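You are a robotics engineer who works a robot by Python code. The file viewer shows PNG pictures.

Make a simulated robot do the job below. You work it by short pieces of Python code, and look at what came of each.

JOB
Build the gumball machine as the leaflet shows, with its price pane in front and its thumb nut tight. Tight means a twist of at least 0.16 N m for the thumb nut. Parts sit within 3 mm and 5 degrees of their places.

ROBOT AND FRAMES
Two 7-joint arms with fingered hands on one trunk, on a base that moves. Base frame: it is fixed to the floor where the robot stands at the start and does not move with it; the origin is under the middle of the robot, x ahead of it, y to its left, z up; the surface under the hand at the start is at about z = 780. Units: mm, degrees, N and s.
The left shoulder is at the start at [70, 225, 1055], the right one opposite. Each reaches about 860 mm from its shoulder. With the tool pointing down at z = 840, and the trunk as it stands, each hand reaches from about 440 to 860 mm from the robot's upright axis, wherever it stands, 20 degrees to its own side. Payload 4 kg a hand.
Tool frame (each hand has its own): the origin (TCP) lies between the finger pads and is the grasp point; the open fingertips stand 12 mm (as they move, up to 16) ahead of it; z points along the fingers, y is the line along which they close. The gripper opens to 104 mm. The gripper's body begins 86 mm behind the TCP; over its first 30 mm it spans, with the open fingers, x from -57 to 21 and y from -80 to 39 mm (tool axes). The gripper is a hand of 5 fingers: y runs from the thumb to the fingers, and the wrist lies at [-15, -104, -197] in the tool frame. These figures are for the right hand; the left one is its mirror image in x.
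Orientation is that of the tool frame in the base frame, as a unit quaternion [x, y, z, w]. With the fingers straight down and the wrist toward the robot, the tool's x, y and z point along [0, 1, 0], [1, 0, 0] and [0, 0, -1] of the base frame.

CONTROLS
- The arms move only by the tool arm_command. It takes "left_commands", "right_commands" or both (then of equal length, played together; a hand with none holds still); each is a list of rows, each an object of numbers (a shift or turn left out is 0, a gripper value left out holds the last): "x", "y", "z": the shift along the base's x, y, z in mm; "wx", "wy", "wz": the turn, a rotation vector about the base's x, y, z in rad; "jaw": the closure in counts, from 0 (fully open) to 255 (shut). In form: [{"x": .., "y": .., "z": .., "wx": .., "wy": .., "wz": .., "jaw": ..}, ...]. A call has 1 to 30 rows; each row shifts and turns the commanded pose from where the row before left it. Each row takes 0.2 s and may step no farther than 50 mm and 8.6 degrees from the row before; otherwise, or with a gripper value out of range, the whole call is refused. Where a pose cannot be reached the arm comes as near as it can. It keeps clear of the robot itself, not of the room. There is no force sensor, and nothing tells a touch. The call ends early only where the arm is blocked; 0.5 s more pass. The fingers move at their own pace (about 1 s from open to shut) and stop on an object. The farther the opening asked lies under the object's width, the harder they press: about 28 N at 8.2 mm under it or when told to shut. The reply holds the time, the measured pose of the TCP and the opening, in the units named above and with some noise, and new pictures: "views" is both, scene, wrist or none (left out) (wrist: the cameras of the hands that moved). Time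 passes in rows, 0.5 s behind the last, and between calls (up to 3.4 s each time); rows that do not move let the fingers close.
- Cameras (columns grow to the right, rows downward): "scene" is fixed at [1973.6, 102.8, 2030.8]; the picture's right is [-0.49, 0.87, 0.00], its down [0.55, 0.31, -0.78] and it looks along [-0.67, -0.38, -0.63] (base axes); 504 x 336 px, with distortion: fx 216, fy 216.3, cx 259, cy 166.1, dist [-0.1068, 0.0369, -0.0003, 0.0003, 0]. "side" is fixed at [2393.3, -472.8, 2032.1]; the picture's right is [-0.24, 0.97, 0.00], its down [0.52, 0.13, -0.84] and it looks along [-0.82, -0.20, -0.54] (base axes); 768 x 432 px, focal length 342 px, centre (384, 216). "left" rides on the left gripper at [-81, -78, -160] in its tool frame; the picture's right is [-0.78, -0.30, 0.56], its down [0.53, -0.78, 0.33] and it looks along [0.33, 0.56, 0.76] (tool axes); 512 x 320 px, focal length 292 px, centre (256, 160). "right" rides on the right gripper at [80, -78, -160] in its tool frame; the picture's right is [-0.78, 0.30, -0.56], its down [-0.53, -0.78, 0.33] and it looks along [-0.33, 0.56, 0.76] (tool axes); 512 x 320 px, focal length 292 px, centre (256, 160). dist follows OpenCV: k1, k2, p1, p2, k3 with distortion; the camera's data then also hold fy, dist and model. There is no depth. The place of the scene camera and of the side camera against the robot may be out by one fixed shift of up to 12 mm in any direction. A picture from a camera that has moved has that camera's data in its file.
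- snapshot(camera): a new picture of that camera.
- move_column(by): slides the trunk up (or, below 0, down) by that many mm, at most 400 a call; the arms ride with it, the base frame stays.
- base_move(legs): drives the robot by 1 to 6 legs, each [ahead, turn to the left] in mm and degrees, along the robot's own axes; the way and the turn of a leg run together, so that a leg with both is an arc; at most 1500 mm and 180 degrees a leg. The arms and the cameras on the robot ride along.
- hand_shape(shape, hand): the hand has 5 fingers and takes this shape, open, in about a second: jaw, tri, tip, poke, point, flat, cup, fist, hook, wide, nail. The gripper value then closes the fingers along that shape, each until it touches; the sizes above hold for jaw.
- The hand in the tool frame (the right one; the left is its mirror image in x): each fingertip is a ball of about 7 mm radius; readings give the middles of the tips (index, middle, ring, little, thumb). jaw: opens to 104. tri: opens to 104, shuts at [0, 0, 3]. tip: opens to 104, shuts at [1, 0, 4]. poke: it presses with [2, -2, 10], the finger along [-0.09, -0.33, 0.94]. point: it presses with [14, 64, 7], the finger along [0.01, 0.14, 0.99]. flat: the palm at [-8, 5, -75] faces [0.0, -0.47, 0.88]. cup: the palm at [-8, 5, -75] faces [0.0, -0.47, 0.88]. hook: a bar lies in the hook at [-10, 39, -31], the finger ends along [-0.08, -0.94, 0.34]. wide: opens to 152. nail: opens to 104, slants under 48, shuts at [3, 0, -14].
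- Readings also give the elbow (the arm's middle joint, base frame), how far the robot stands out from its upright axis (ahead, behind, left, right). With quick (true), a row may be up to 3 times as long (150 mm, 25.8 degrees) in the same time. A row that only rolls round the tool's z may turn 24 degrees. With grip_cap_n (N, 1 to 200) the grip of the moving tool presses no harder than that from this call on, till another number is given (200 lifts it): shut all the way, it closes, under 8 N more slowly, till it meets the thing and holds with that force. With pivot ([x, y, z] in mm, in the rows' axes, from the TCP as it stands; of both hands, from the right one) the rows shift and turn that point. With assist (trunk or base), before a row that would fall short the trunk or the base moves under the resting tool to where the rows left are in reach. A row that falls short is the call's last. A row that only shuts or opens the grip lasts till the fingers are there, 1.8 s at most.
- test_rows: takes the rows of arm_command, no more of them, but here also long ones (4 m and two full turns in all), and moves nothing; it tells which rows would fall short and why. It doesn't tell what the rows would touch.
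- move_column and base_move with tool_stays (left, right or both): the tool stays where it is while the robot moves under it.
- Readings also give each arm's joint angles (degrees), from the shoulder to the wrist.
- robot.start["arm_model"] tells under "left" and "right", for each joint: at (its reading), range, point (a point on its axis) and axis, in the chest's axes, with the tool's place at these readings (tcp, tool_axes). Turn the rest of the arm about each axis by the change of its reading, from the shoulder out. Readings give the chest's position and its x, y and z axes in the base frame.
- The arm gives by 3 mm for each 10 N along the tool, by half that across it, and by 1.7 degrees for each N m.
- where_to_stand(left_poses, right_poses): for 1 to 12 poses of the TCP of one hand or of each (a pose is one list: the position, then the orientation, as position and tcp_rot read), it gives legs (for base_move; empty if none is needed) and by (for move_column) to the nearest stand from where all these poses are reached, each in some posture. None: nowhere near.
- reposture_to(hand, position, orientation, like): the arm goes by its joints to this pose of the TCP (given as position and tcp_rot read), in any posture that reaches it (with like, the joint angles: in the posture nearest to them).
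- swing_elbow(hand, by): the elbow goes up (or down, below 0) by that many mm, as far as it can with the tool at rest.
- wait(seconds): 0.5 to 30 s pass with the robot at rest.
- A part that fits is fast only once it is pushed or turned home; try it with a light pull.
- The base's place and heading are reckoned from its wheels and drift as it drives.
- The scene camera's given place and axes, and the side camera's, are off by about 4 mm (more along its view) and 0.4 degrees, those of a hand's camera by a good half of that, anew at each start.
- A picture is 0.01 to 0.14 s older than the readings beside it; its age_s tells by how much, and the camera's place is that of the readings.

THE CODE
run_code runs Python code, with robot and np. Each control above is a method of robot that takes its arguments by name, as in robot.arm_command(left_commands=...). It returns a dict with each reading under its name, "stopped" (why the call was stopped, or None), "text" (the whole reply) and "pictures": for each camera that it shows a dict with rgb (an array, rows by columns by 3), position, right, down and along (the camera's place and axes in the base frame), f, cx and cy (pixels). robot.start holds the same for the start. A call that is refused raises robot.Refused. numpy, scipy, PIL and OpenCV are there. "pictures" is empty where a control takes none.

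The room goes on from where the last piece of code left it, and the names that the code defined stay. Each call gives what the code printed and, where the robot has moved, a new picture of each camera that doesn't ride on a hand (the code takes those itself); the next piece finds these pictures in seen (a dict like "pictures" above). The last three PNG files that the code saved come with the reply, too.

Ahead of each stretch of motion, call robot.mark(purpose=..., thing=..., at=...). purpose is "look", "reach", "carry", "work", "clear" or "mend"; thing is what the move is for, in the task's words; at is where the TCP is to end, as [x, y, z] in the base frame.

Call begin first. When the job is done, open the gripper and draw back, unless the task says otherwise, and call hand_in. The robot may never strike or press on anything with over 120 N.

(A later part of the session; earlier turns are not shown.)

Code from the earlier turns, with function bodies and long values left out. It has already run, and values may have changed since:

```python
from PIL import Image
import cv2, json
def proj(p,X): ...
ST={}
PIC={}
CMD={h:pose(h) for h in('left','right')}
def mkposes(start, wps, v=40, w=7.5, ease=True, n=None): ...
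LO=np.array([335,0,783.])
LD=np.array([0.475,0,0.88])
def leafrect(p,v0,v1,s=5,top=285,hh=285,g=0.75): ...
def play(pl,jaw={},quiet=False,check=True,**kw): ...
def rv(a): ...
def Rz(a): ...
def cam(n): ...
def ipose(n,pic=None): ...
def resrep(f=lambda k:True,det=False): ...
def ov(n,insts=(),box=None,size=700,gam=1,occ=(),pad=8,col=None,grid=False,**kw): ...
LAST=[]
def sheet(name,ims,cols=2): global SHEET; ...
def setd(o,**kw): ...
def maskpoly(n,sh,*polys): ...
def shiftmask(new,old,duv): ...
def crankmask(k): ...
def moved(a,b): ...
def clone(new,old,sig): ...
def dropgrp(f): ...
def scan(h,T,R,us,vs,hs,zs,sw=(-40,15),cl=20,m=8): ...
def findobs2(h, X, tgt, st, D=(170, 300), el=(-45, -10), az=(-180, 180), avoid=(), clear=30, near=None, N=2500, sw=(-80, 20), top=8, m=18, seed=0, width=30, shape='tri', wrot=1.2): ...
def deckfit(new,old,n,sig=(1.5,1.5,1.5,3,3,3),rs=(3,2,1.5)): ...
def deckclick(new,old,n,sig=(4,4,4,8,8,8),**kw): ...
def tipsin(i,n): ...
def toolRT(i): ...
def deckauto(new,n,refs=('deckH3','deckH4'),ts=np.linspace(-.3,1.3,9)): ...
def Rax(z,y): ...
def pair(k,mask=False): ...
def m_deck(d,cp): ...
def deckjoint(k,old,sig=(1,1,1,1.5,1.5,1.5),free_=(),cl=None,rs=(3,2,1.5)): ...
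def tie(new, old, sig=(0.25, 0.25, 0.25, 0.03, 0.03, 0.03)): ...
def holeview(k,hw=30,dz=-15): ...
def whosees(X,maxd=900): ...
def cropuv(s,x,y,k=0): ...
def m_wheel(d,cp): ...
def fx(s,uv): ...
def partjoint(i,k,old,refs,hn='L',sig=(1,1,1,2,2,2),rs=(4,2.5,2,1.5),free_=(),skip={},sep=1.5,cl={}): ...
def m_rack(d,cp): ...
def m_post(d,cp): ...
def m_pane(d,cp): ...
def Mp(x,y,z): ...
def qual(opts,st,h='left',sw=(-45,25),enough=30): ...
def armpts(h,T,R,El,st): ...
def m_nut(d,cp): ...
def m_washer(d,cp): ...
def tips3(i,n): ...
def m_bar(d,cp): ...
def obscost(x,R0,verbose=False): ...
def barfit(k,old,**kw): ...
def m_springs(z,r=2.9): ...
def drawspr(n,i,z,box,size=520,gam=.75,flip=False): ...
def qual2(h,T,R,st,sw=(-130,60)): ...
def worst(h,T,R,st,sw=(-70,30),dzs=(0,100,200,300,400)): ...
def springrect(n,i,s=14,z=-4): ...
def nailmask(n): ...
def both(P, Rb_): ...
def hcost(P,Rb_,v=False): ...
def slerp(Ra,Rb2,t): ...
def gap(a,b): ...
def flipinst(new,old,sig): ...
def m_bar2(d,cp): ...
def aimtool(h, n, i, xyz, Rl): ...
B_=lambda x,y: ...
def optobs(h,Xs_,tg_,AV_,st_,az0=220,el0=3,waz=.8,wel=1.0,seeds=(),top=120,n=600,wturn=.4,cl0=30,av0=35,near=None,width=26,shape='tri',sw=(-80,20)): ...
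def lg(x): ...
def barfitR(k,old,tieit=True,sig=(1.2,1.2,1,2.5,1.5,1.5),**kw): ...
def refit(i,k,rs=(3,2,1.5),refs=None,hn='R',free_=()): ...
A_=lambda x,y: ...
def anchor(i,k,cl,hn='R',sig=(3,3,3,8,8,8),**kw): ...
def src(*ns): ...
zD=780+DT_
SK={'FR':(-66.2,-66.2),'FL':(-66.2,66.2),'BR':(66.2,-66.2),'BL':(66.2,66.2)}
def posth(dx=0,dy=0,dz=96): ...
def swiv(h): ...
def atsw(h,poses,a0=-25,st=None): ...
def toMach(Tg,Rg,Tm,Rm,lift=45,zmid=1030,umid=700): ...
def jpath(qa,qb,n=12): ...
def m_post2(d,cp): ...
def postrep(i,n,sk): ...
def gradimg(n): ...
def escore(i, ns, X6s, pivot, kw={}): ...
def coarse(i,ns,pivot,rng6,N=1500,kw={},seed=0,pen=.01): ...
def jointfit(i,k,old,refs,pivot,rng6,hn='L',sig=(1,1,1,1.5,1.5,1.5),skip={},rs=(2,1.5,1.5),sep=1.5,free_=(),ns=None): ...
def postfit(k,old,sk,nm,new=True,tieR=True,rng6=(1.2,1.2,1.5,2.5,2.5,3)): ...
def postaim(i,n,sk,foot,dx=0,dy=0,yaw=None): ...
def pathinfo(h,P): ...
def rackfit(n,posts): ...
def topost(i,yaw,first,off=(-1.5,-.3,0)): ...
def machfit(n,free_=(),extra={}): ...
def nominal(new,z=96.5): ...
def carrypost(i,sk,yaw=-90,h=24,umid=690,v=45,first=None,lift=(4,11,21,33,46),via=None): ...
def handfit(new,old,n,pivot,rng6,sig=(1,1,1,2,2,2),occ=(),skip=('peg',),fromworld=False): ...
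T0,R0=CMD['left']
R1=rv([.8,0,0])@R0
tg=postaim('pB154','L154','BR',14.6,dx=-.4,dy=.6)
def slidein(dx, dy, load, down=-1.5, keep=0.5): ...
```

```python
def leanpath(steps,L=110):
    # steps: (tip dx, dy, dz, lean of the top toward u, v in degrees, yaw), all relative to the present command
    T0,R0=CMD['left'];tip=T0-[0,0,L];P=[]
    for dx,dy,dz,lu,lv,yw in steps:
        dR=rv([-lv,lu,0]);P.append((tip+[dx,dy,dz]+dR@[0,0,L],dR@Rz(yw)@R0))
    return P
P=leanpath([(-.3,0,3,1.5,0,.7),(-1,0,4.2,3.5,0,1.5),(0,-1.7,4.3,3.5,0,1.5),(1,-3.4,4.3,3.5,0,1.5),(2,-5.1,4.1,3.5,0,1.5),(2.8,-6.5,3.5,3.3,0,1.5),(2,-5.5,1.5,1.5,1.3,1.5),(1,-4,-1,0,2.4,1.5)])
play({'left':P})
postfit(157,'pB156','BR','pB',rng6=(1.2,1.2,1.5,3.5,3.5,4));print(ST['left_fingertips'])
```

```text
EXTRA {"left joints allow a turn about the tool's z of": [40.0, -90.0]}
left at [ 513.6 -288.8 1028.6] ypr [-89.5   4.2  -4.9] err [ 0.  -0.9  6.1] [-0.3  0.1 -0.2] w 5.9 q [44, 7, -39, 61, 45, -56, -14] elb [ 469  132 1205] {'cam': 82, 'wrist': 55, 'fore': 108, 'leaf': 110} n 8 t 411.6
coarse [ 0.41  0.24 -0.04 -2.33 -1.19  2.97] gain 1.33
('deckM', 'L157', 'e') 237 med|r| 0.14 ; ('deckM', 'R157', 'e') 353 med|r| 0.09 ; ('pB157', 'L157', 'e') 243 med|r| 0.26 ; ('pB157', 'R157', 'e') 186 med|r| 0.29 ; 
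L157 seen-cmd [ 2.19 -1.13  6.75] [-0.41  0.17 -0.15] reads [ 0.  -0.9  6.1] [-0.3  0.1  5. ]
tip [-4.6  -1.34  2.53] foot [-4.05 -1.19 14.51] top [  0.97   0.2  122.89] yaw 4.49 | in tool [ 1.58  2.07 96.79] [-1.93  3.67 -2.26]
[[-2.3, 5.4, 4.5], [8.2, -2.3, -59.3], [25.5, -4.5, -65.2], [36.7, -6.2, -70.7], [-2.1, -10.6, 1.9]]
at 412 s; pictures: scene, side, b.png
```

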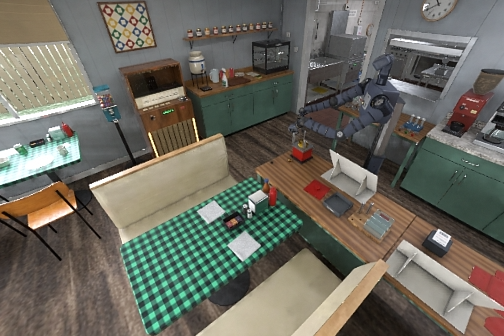

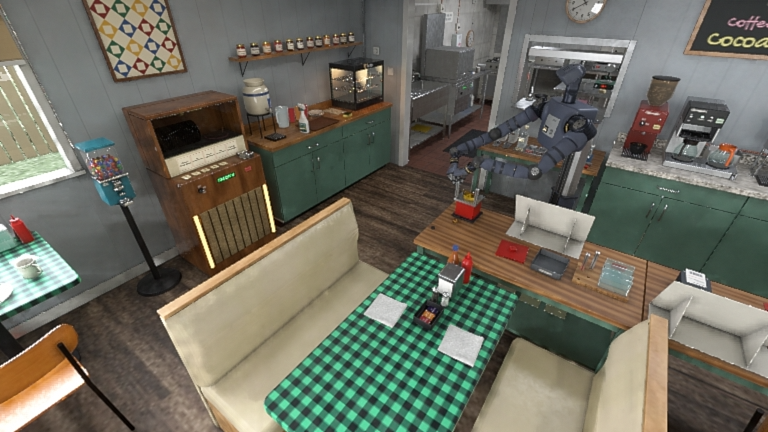

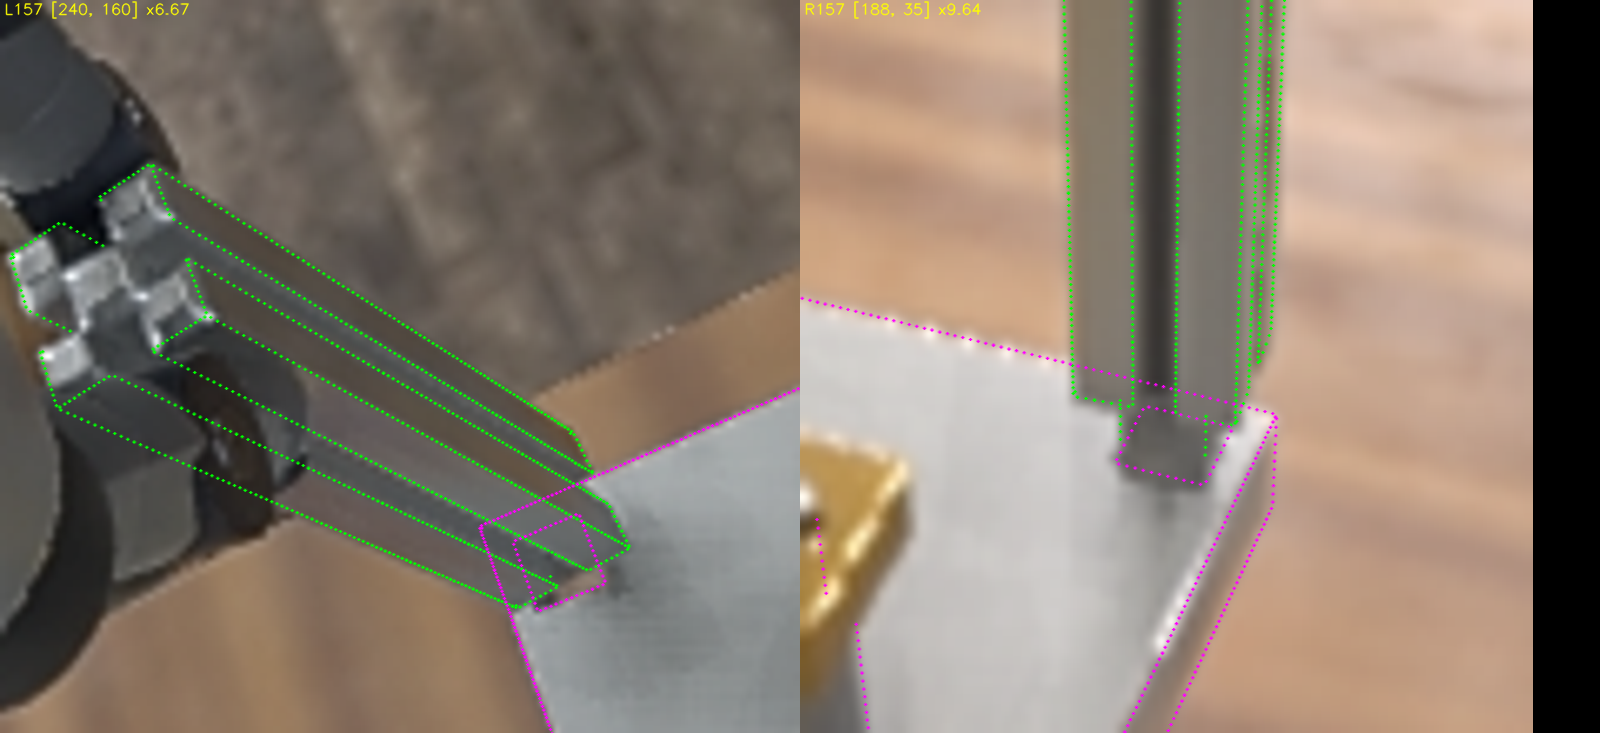

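```python
def ovp(n,i,box,size,L=12.5):
    im=ov(n,[],box,size,gam=.6);bx,s=LAST[-1];T,R=ipose(i,n);c=cam(n)
    def d(P,col):
        for q in (proj(c,P)-bx[:2]+.5)*s-.5: cv2.circle(im,(int(q[0]),int(q[1])),3,col,-1)
    d(np.array([(x,y,-L) for x in(-4.6,4.6) for y in(-4.6,4.6)])@R.T+T,(0,255,0));d(np.array([(x,y,0) for x in(-8.73,8.73) for y in(-8.73,8.73)])@R.T+T,(0,255,255))
    d(np.array([Mp(66.2+x,-66.2+y,zD) for x in(-5.23,5.23) for y in(-5.23,5.23)]),(255,0,255));return im
sheet('c.png',[ovp('R%d'%k,'pB%d'%k,(210,60,242,92),560) for k in (151,152,154,155,156,157)],3)
```

```text
at 412 s; pictures: c.png
```

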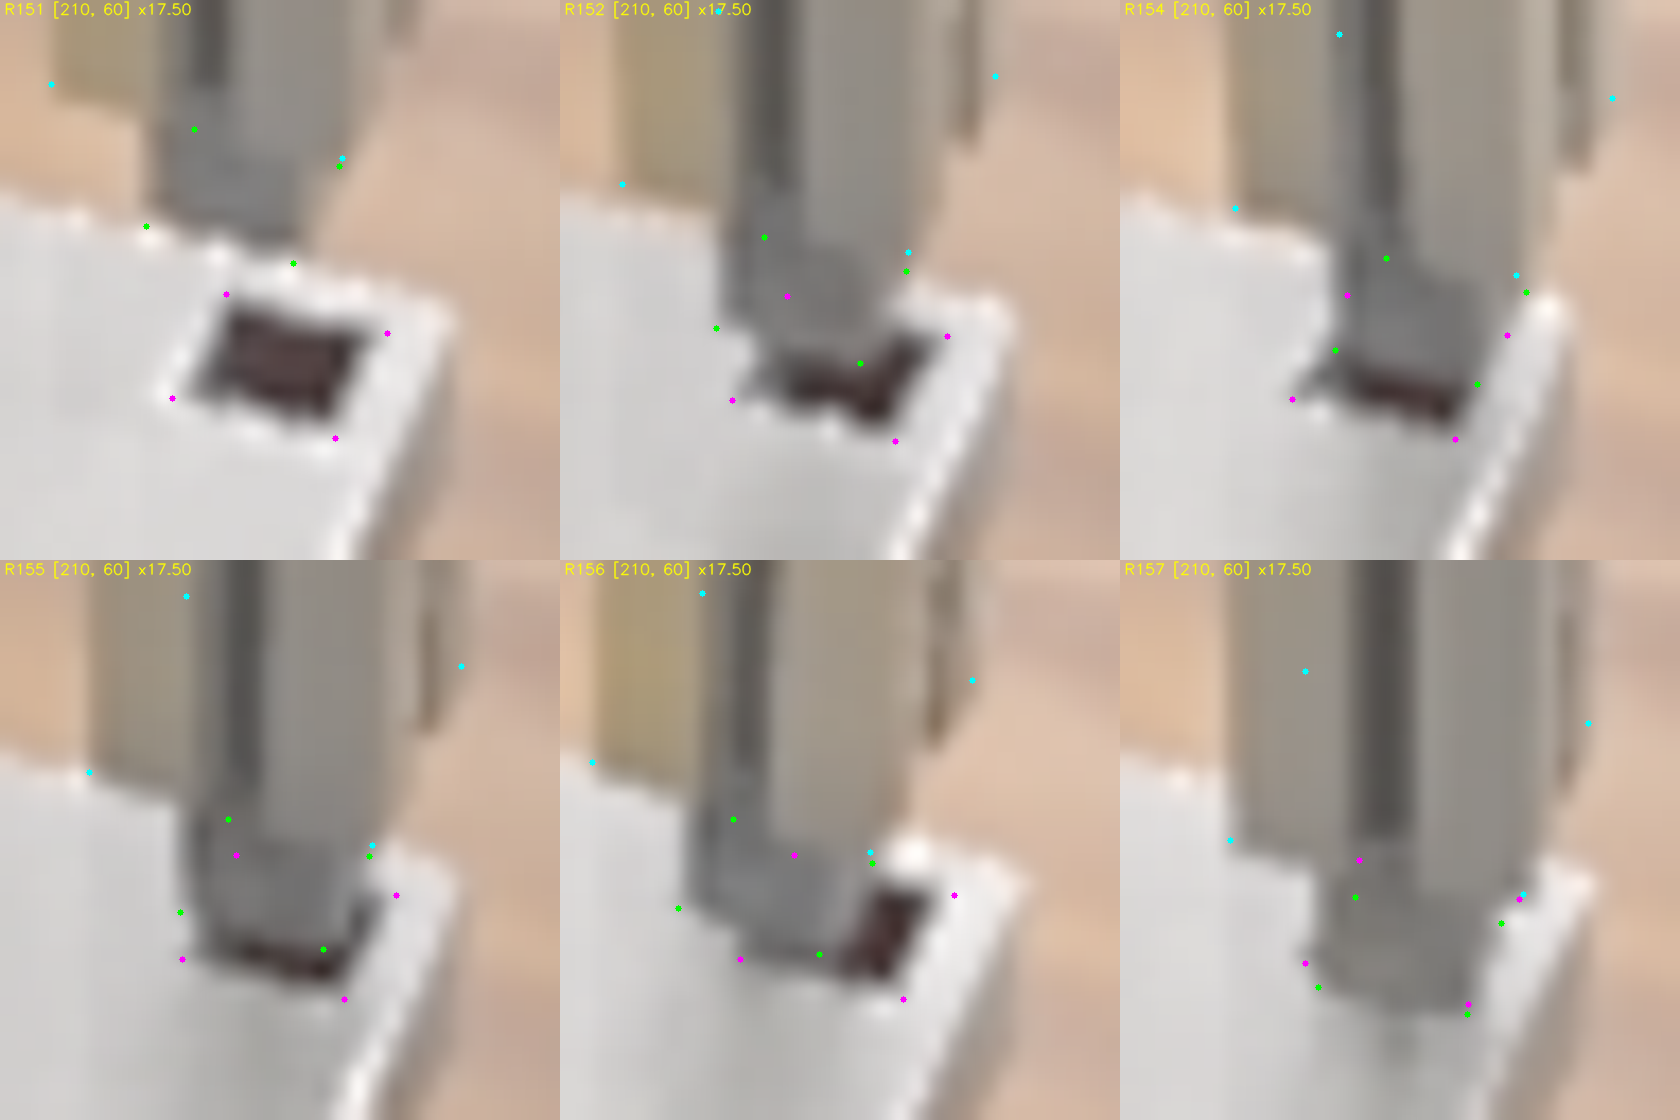

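```python
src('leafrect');import os
print([ (f) for f in sorted(os.listdir('.')) if f.endswith('.png')])
for v in (130,280,430):
    X=LO+LD*90+[0,v-LO[1],0];print(v,X.round(),whosees(X,600)[:8])
```

```text
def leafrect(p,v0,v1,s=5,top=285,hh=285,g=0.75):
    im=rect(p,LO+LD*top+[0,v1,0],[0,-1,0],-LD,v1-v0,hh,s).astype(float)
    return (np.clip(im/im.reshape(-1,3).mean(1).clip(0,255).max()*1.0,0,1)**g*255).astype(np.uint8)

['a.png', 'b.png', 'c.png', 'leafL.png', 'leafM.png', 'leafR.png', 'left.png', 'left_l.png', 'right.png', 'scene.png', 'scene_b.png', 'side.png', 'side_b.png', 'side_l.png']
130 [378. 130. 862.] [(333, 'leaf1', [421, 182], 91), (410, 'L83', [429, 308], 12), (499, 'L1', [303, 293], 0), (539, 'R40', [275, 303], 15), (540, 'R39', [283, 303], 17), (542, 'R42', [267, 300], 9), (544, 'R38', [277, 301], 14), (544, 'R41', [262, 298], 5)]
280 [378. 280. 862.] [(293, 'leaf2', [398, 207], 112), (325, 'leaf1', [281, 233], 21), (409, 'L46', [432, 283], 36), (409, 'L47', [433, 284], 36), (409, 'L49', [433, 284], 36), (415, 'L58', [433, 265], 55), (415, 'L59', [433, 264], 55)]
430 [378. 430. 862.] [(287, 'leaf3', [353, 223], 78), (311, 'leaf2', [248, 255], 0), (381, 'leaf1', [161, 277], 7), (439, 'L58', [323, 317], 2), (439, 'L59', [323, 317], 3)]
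at 412 s; pictures: none, as the robot has not moved
```

View leafR.png

```text
The path leafR.png is not an absolute path, it should start with `/`. Maybe you meant /leafR.png?
```

```python
print(os.getcwd())
Image.fromarray(leafrect(PIC['leaf1'],55,260,s=4.5)).save('a.png');Image.fromarray(leafrect(PIC['leaf2'],190,390,s=4.5)).save('b.png');Image.fromarray(leafrect(PIC['leaf3'],320,500,s=4.5)).save('c.png')
```

```text
/workdir/runs/start0
at 412 s; pictures: a.png, b.png, c.png
```

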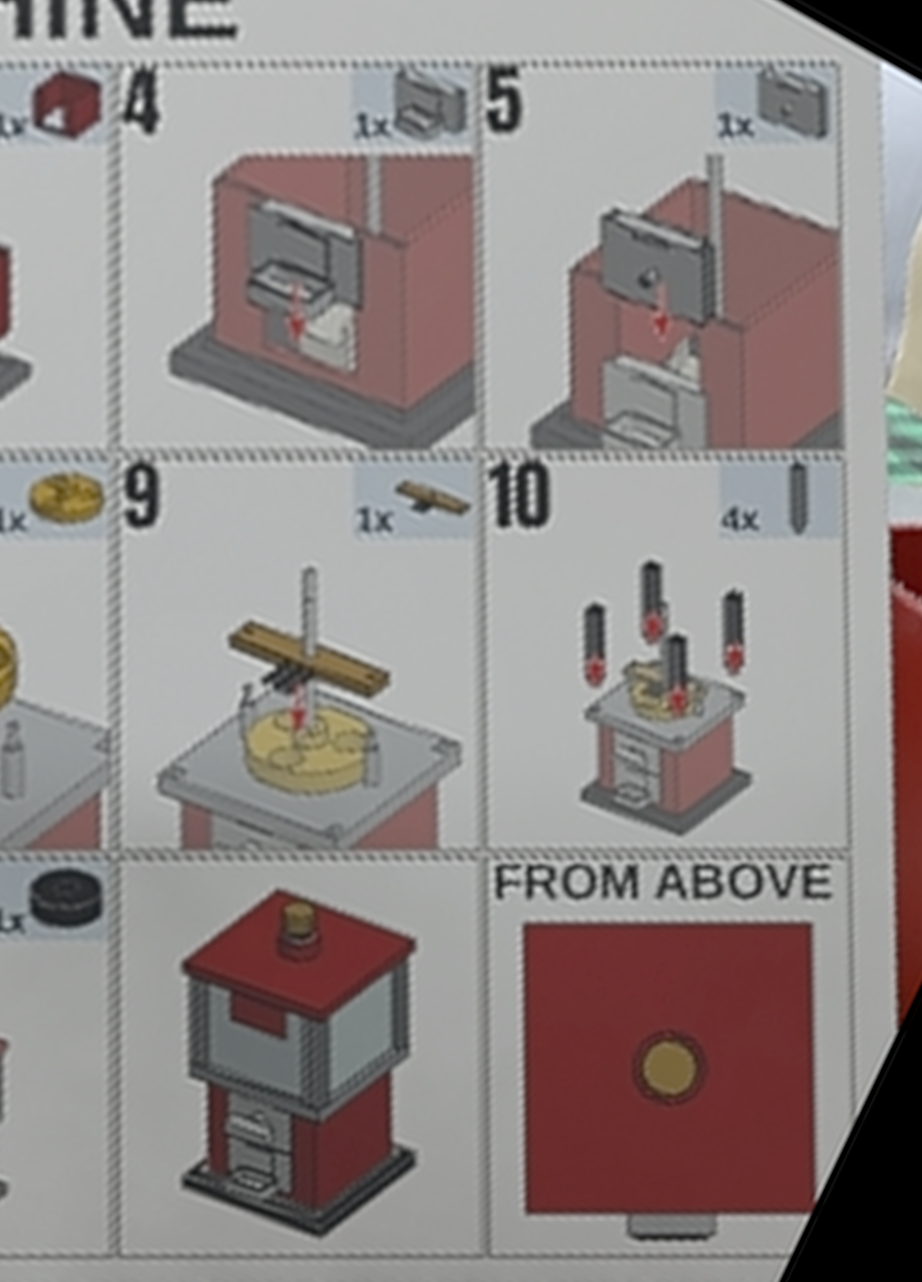

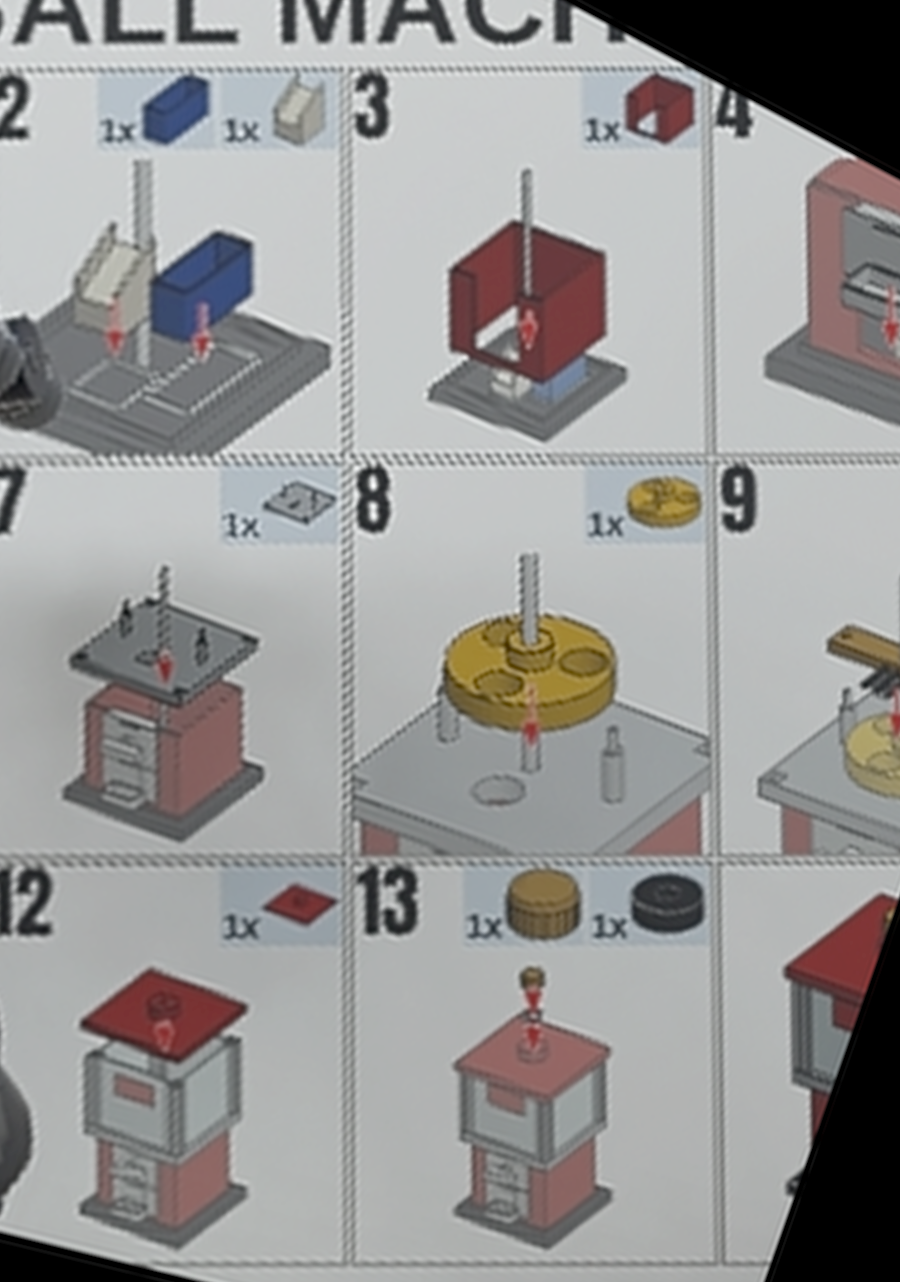

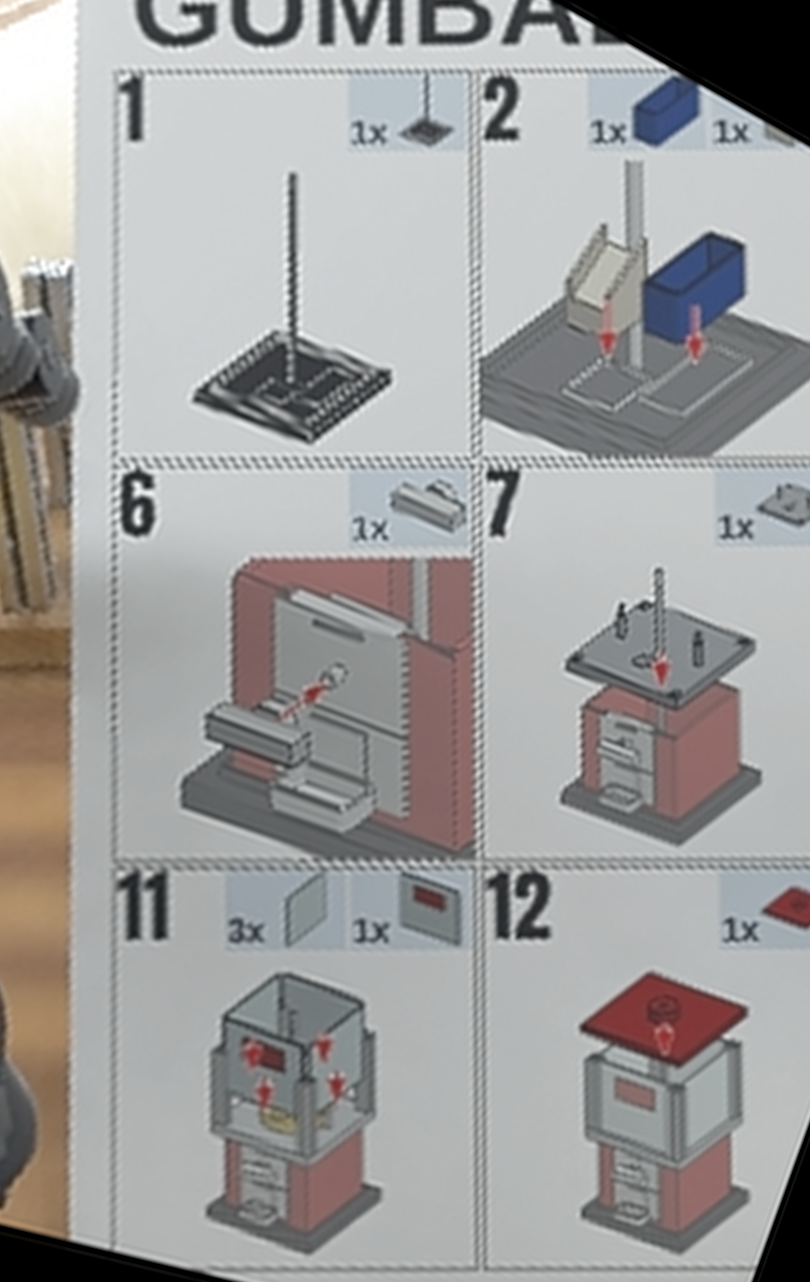

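```python
def ovp(n,i,box,size,sk,L=12.5):
    im=ov(n,[],box,size,gam=.6);bx,s=LAST[-1];T,R=ipose(i,n);c=cam(n)
    def d(P,col):
        for q in (proj(c,P)-bx[:2]+.5)*s-.5: cv2.circle(im,(int(q[0]),int(q[1])),3,col,-1)
    d(np.array([(x,y,-L) for x in(-4.6,4.6) for y in(-4.6,4.6)])@R.T+T,(0,255,0));d(np.array([(x,y,0) for x in(-8.73,-2.3,2.3,8.73) for y in(-8.73,-2.3,2.3,8.73) if max(abs(x),abs(y))>5])@R.T+T,(0,255,255))
    d(np.array([Mp(SK[sk][0]+x,SK[sk][1]+y,zD) for x in(-5.23,5.23) for y in(-5.23,5.23)]),(255,0,255));return im
sheet('c.png',[ovp('R%d'%k,'pA%d'%k,(93,32,125,64),560,'BL') for k in (143,146,148)]+[ovp('L%d'%k,'pB%d'%k,(304,218,344,258),560,'BR') for k in (154,155,157)],3)
resrep(lambda k:k[0] in('pB155','pA146') or k==('deckM','L155','e') or k==('deckM','R155','e'),det=True)
```

```text
('pA146', 'L146', 'e') {'vFR': (0.16, 45), 'gxFR': (0.64, 35), 'gyFR': (-0.47, 48), 'txFR': (-0.22, 5), 'bxFR': (-0.51, 2), 'byFR': (0.72, 1), 'vFL': (0.19, 31), 'gxFL': (0.09, 33), 'bxFL': (0.02, 2), 'vBR': (-0.39, 35), 'gyBR': (-0.03, 44), 'byBR': (-0.07, 2), 'gxBL': (0.01, 1), 'gyBL': (0.05, 3), 'txBL': (-0.47, 5), 'tyBL': (0.55, 4)}
('pA146', 'R146', 'e') {'vFR': (0.09, 36), 'gyFR': (-0.28, 35), 'byFR': (-0.11, 1), 'vBR': (-0.21, 37), 'gyBR': (0.3, 37), 'byBR': (-0.03, 1)}
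('deckM', 'L155', 'e') {'otF': (-0.24, 51), 'otB': (0.12, 57), 'otR': (0.17, 106), 'sFRF': (0.59, 7), 'sFRB': (0.02, 6), 'sFRR': (-0.18, 7), 'sFRL': (0.11, 7), 'sBRF': (0.12, 1)}
('deckM', 'R155', 'e') {'otF': (0.01, 113), 'otB': (-0.0, 61), 'otR': (0.0, 79), 'otL': (-0.09, 52), 'ovFR': (0.2, 2), 'ovFL': (-0.53, 4), 'ovBR': (0.78, 1), 'sFRF': (-0.38, 6), 'sFRB': (0.14, 6), 'sFRR': (0.31, 5), 'sFRL': (-0.05, 5), 'sFLF': (-0.12, 5), 'sFLB': (0.29, 4), 'sFLR': (0.2, 5), 'sFLL': (0.21, 5), 'sBRF': (0.02, 4), 'sBRR': (0.12, 2)}
('pB155', 'L155', 'e') {'vFR': (0.1, 15), 'gxFR': (0.95, 31), 'gyFR': (-0.2, 27), 'bxFR': (-0.26, 1), 'byFR': (0.56, 2), 'vFL': (0.46, 26), 'gxFL': (-0.23, 29), 'tyFL': (-0.18, 2), 'bxFL': (0.08, 2), 'vBR': (-0.15, 36), 'gyBR': (-0.17, 36), 'byBR': (0.11, 2), 'gyBL': (0.9, 3), 'tyBL': (0.21, 4)}
('pB155', 'R155', 'e') {'vFR': (0.1, 51), 'gyFR': (-0.13, 52), 'byFR': (0.48, 1), 'vBR': (-0.26, 52), 'gxBR': (-0.24, 10), 'gyBR': (0.27, 54), 'vBL': (0.05, 49), 'gxBL': (0.22, 8)}
at 412 s; pictures: c.png
```

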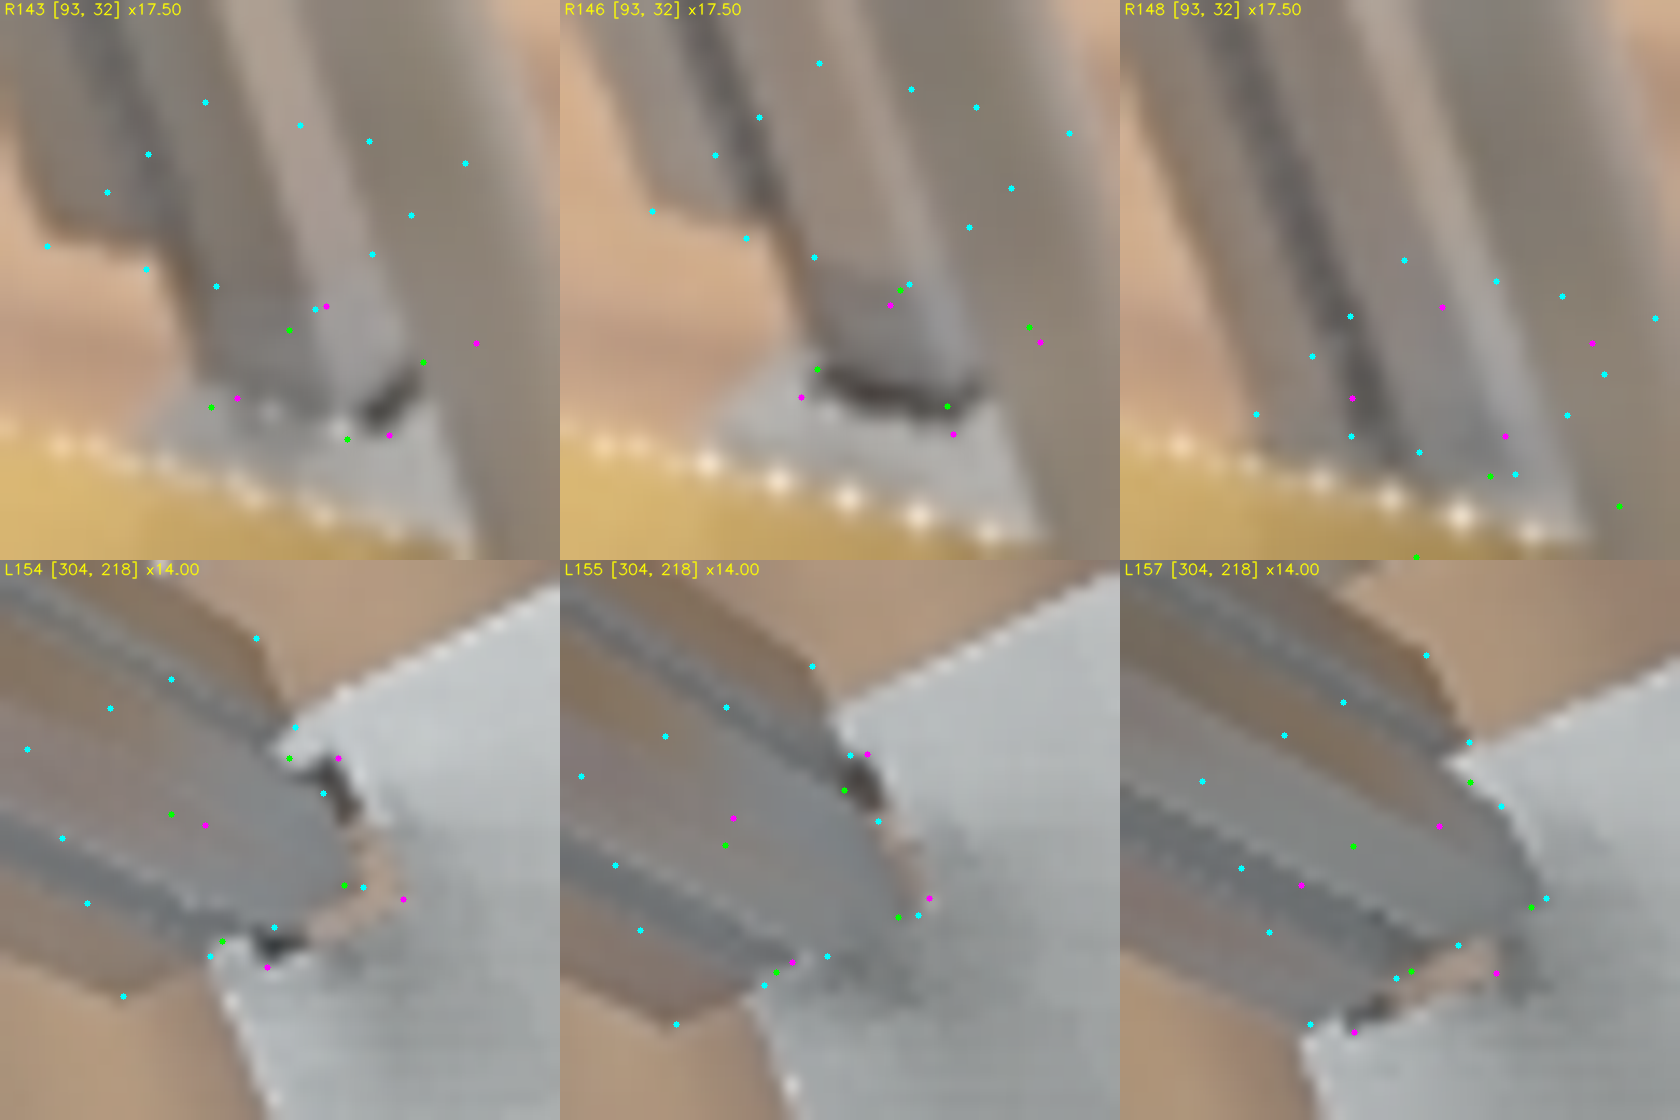

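```python
T0,R0=CMD['left'];tg=postaim('pB157','L157','BR',14.5,dx=.3,dy=.8)
tg=(np.r_[tg[0][:2]+[.8,-.2],T0[2]+9],tg[1])
play({'left':[(T0+[0,0,7.5],R0),(tg[0]+[0,0,.8],tg[1]),tg]})
postfit(158,'pB157','BR','pB',rng6=(1.2,1.2,1.5,3,3,4));print(ST['left_fingertips'])
```

```text
step [0.2  0.81 0.1 ] [ 0.53 -2.7  -4.48]
EXTRA {"left joints allow a turn about the tool's z of": [40.0, -90.0]}
left at [ 514.3 -287.9 1032.6] ypr [-94.2   3.3  -2.1] err [-0.3 -0.6  1.1] [-0.  -0.  -0.3] w 4.1 q [46, 8, -41, 61, 47, -57, -19] elb [ 471  126 1210] {'cam': 85, 'wrist': 58, 'fore': 113, 'leaf': 115} n 3 t 412.4
coarse [ 0.09  0.26  0.18  1.93 -0.94 -0.84] gain 1.35
('deckM', 'L158', 'e') 257 med|r| 0.17 ; ('deckM', 'R158', 'e') 371 med|r| 0.09 ; ('pB158', 'L158', 'e') 216 med|r| 0.29 ; ('pB158', 'R158', 'e') 264 med|r| 0.32 ; 
L158 seen-cmd [ 1.64 -1.57  2.52] [-0.14  0.06 -0.23] reads [-0.3 -0.6  1.1] [1.6 0.4 0.4]
tip [ 4.55 -0.15  6.98] foot [ 4.16 -0.07 18.97] top [  0.68   0.64 127.41] yaw 0.21 | in tool [ 1.75  2.   96.89] [-2.11  3.1  -3.99]
[[-0.5, 6.2, 4.5], [8.2, -2.3, -59.3], [25.5, -4.5, -65.2], [36.7, -6.2, -70.7], [-0.9, -11.6, 3.5]]
at 412 s; pictures: scene, side, b.png
```

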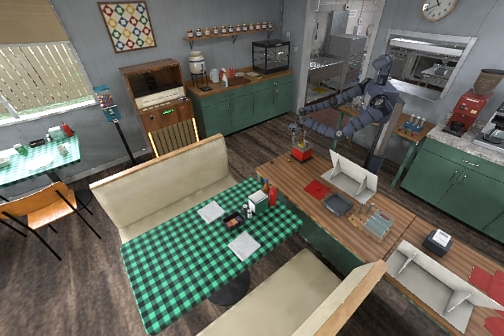

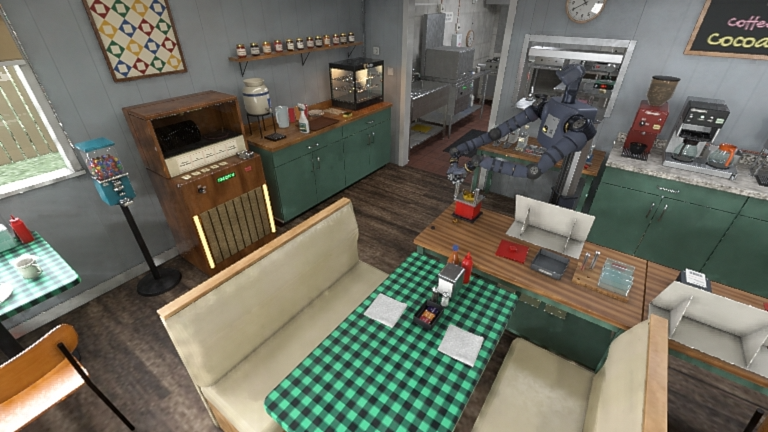

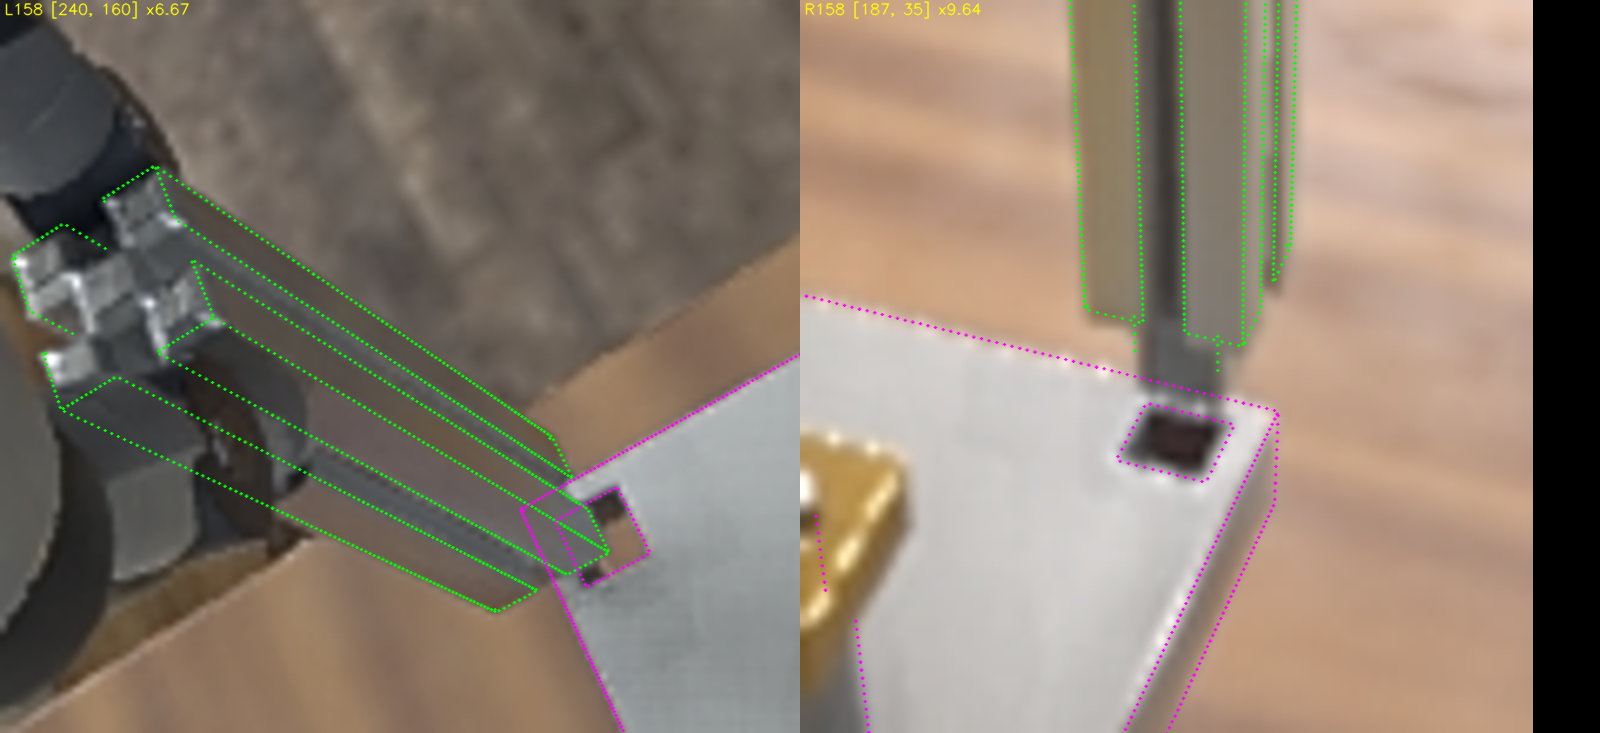

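```python
tg=postaim('pB158','L158','BR',15.5)
play({'left':mkposes(CMD['left'],[tg],n=2)})
postfit(159,'pB158','BR','pB');print(ST['left_fingertips'])
```

```text
step [-1.15 -0.51 -3.43] [ 0.45  1.82 -0.22]
EXTRA {"left joints allow a turn about the tool's z of": [40.0, -90.0]}
left at [ 514.3 -288.2 1028.4] ypr [-94.2   3.2  -3.8] err [ 0.9 -0.4  0.3] [-0.3 -0.1 -0.1] w 4.0 q [46, 7, -40, 59, 48, -57, -20] elb [ 470  125 1212] {'cam': 83, 'wrist': 58, 'fore': 112, 'leaf': 117} n 2 t 413.3
coarse [ 0.06 -0.   -0.55  0.24 -0.17 -0.78] gain 1.02
('deckM', 'L159', 'e') 243 med|r| 0.15 ; ('deckM', 'R159', 'e') 361 med|r| 0.08 ; ('pB159', 'L159', 'e') 217 med|r| 0.27 ; ('pB159', 'R159', 'e') 276 med|r| 0.30 ; 
L159 seen-cmd [ 3.09 -1.28  1.65] [-0.39 -0.01 -0.04] reads [ 0.9 -0.4  0.3] [ 2.7 -0.6  1.3]
tip [1.52 0.14 2.27] foot [ 1.49  0.2  14.27] top [  1.28   0.77 122.77] yaw 0.21 | in tool [ 2.1   2.06 97.3 ] [-2.13  3.04 -4.03]
[[-0.5, 6.2, 4.5], [8.2, -2.3, -59.3], [25.5, -4.5, -65.2], [36.7, -6.2, -70.7], [-0.9, -11.6, 3.5]]
at 413 s; pictures: scene, side, b.png
```

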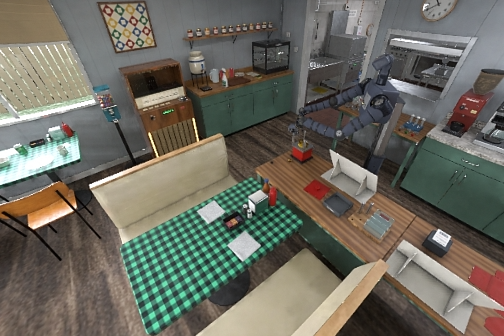

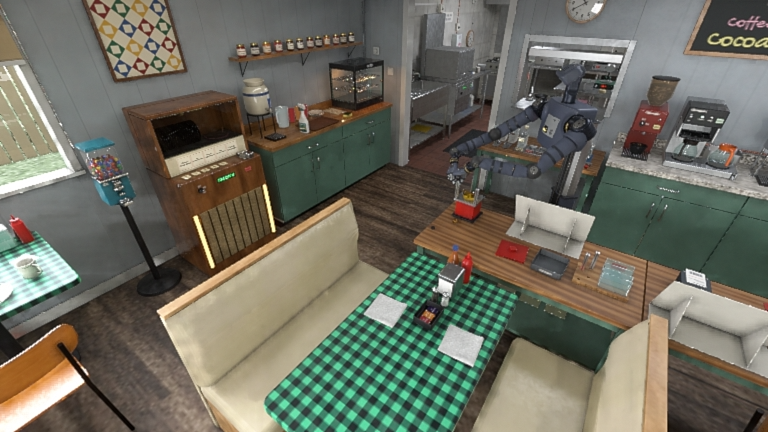

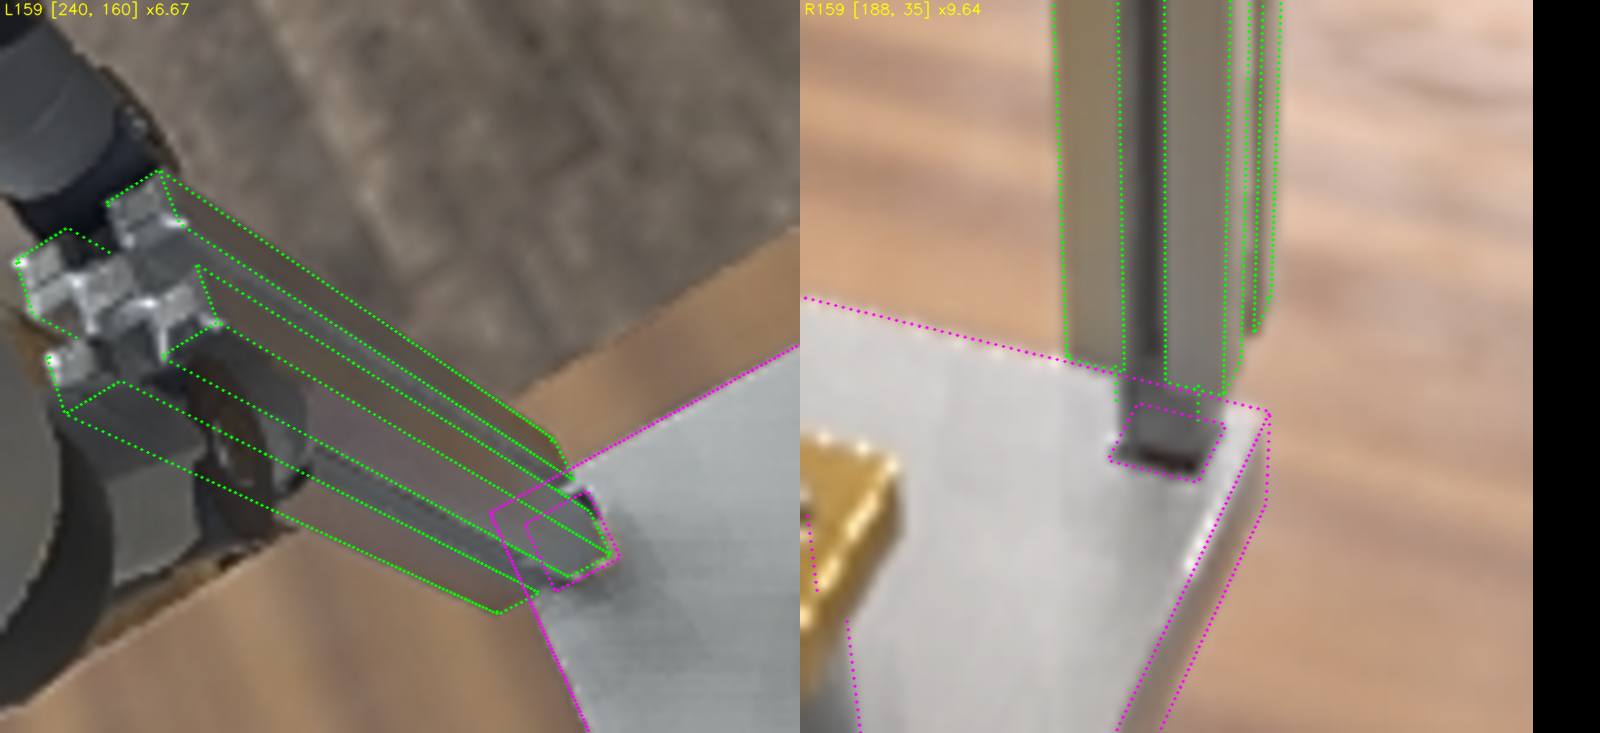

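```python
T0,R0=CMD['left']
play({'left':[(T0+[-1.2,-.1,0],R0),(T0+[-2.3,-.2,-.2],R0),(T0+[-2.6,-.2,-1.5],R0)]})
postfit(160,'pB159','BR','pB');print(ST['left_fingertips'])
```

```text
EXTRA {"left joints allow a turn about the tool's z of": [40.0, -90.0]}
left at [ 512.2 -288.8 1027. ] ypr [-94.2   3.2  -3.8] err [ 1.3 -0.7  0.4] [-0.3 -0.1 -0.1] w 4.0 q [46, 7, -40, 59, 48, -57, -20] elb [ 471  124 1209] {'cam': 81, 'wrist': 56, 'fore': 110, 'leaf': 114} n 3 t 414.0
coarse [ 0.52  0.09  0.    0.3   0.12 -1.09] gain 1.05
('deckM', 'L160', 'e') 242 med|r| 0.15 ; ('deckM', 'R160', 'e') 354 med|r| 0.08 ; ('pB160', 'L160', 'e') 226 med|r| 0.28 ; ('pB160', 'R160', 'e') 289 med|r| 0.28 ; 
L160 seen-cmd [ 3.17 -1.34  0.86] [-0.37 -0.03  0.01] reads [ 1.3 -0.7  0.4] [2.2 0.6 0.1]
tip [-0.77  0.13  0.08] foot [-0.81  0.14 12.08] top [ -1.22   0.24 120.57] yaw 0.09 | in tool [ 1.98  2.03 97.2 ] [-1.95  3.26 -4.11]
[[-0.5, 6.2, 4.5], [8.2, -2.3, -59.3], [25.5, -4.5, -65.2], [36.7, -6.2, -70.7], [-0.9, -11.6, 3.5]]
at 414 s; pictures: scene, side, b.png
```

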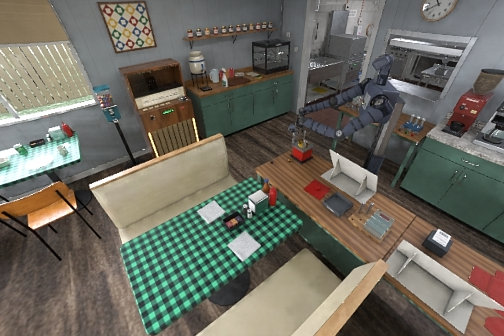

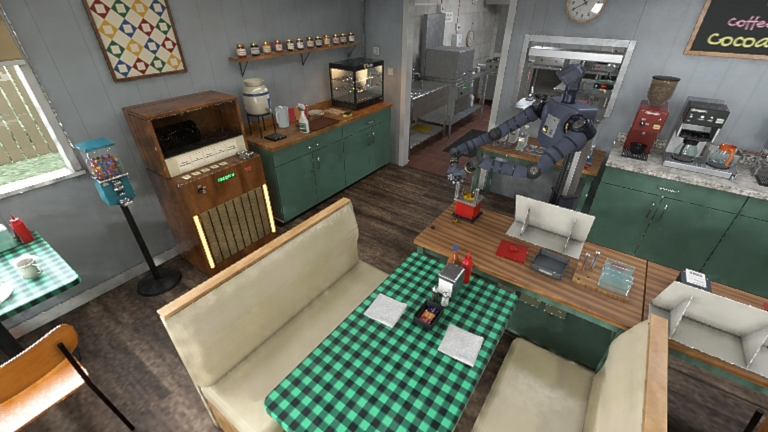

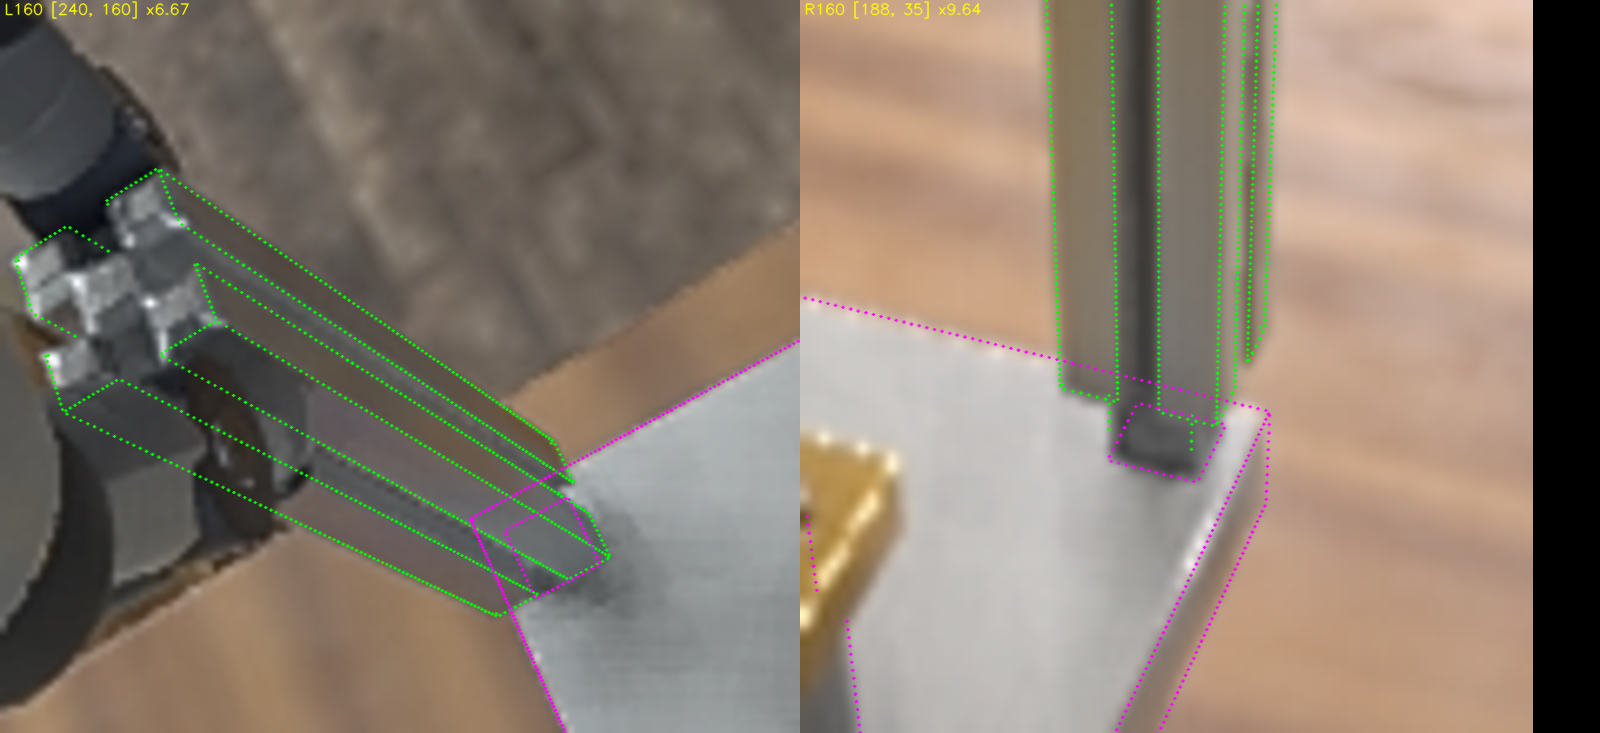

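```python
T0,R0=CMD['left']
play({'left':[(T0+[.2,0,-4],R0),(T0+[.5,0,-9],R0),(T0+[.6,0,-13],R0)]})
postfit(161,'pB160','BR','pB');print(ST['left_fingertips'])
```

```text
EXTRA {"left joints allow a turn about the tool's z of": [30.0, -90.0]}
left at [ 511.  -288.5 1015.1] ypr [-94.2   3.4  -3.8] err [-0.4 -0.4  1.5] [-0.4 -0.1 -0.1] w 4.1 q [45, 6, -40, 58, 48, -55, -21] elb [ 470  123 1210] {'cam': 70, 'wrist': 50, 'fore': 100, 'leaf': 113} n 3 t 415.1
coarse [ 0.37  0.24 -0.66  0.66 -0.03 -0.92] gain 1.09
('deckM', 'L161', 'e') 245 med|r| 0.20 ; ('deckM', 'R161', 'e') 350 med|r| 0.08 ; ('pB161', 'L161', 'e') 228 med|r| 0.28 ; ('pB161', 'R161', 'e') 309 med|r| 0.30 ; 
L161 seen-cmd [ 1.58 -1.47  3.18] [-0.49 -0.05  0.02] reads [-0.4 -0.4  1.5] [0.7 0.7 1.7]
tip [ -0.59   0.24 -10.6 ] foot [-0.77  0.22  1.39] top [ -2.41   0.06 109.88] yaw 0.06 | in tool [ 1.98  2.1  97.19] [-1.88  3.54 -4.73]
[[-0.5, 6.2, 4.5], [8.2, -2.3, -59.3], [25.5, -4.5, -65.2], [36.7, -6.2, -70.7], [-0.9, -11.6, 3.5]]
at 415 s; pictures: scene, side, b.png
```

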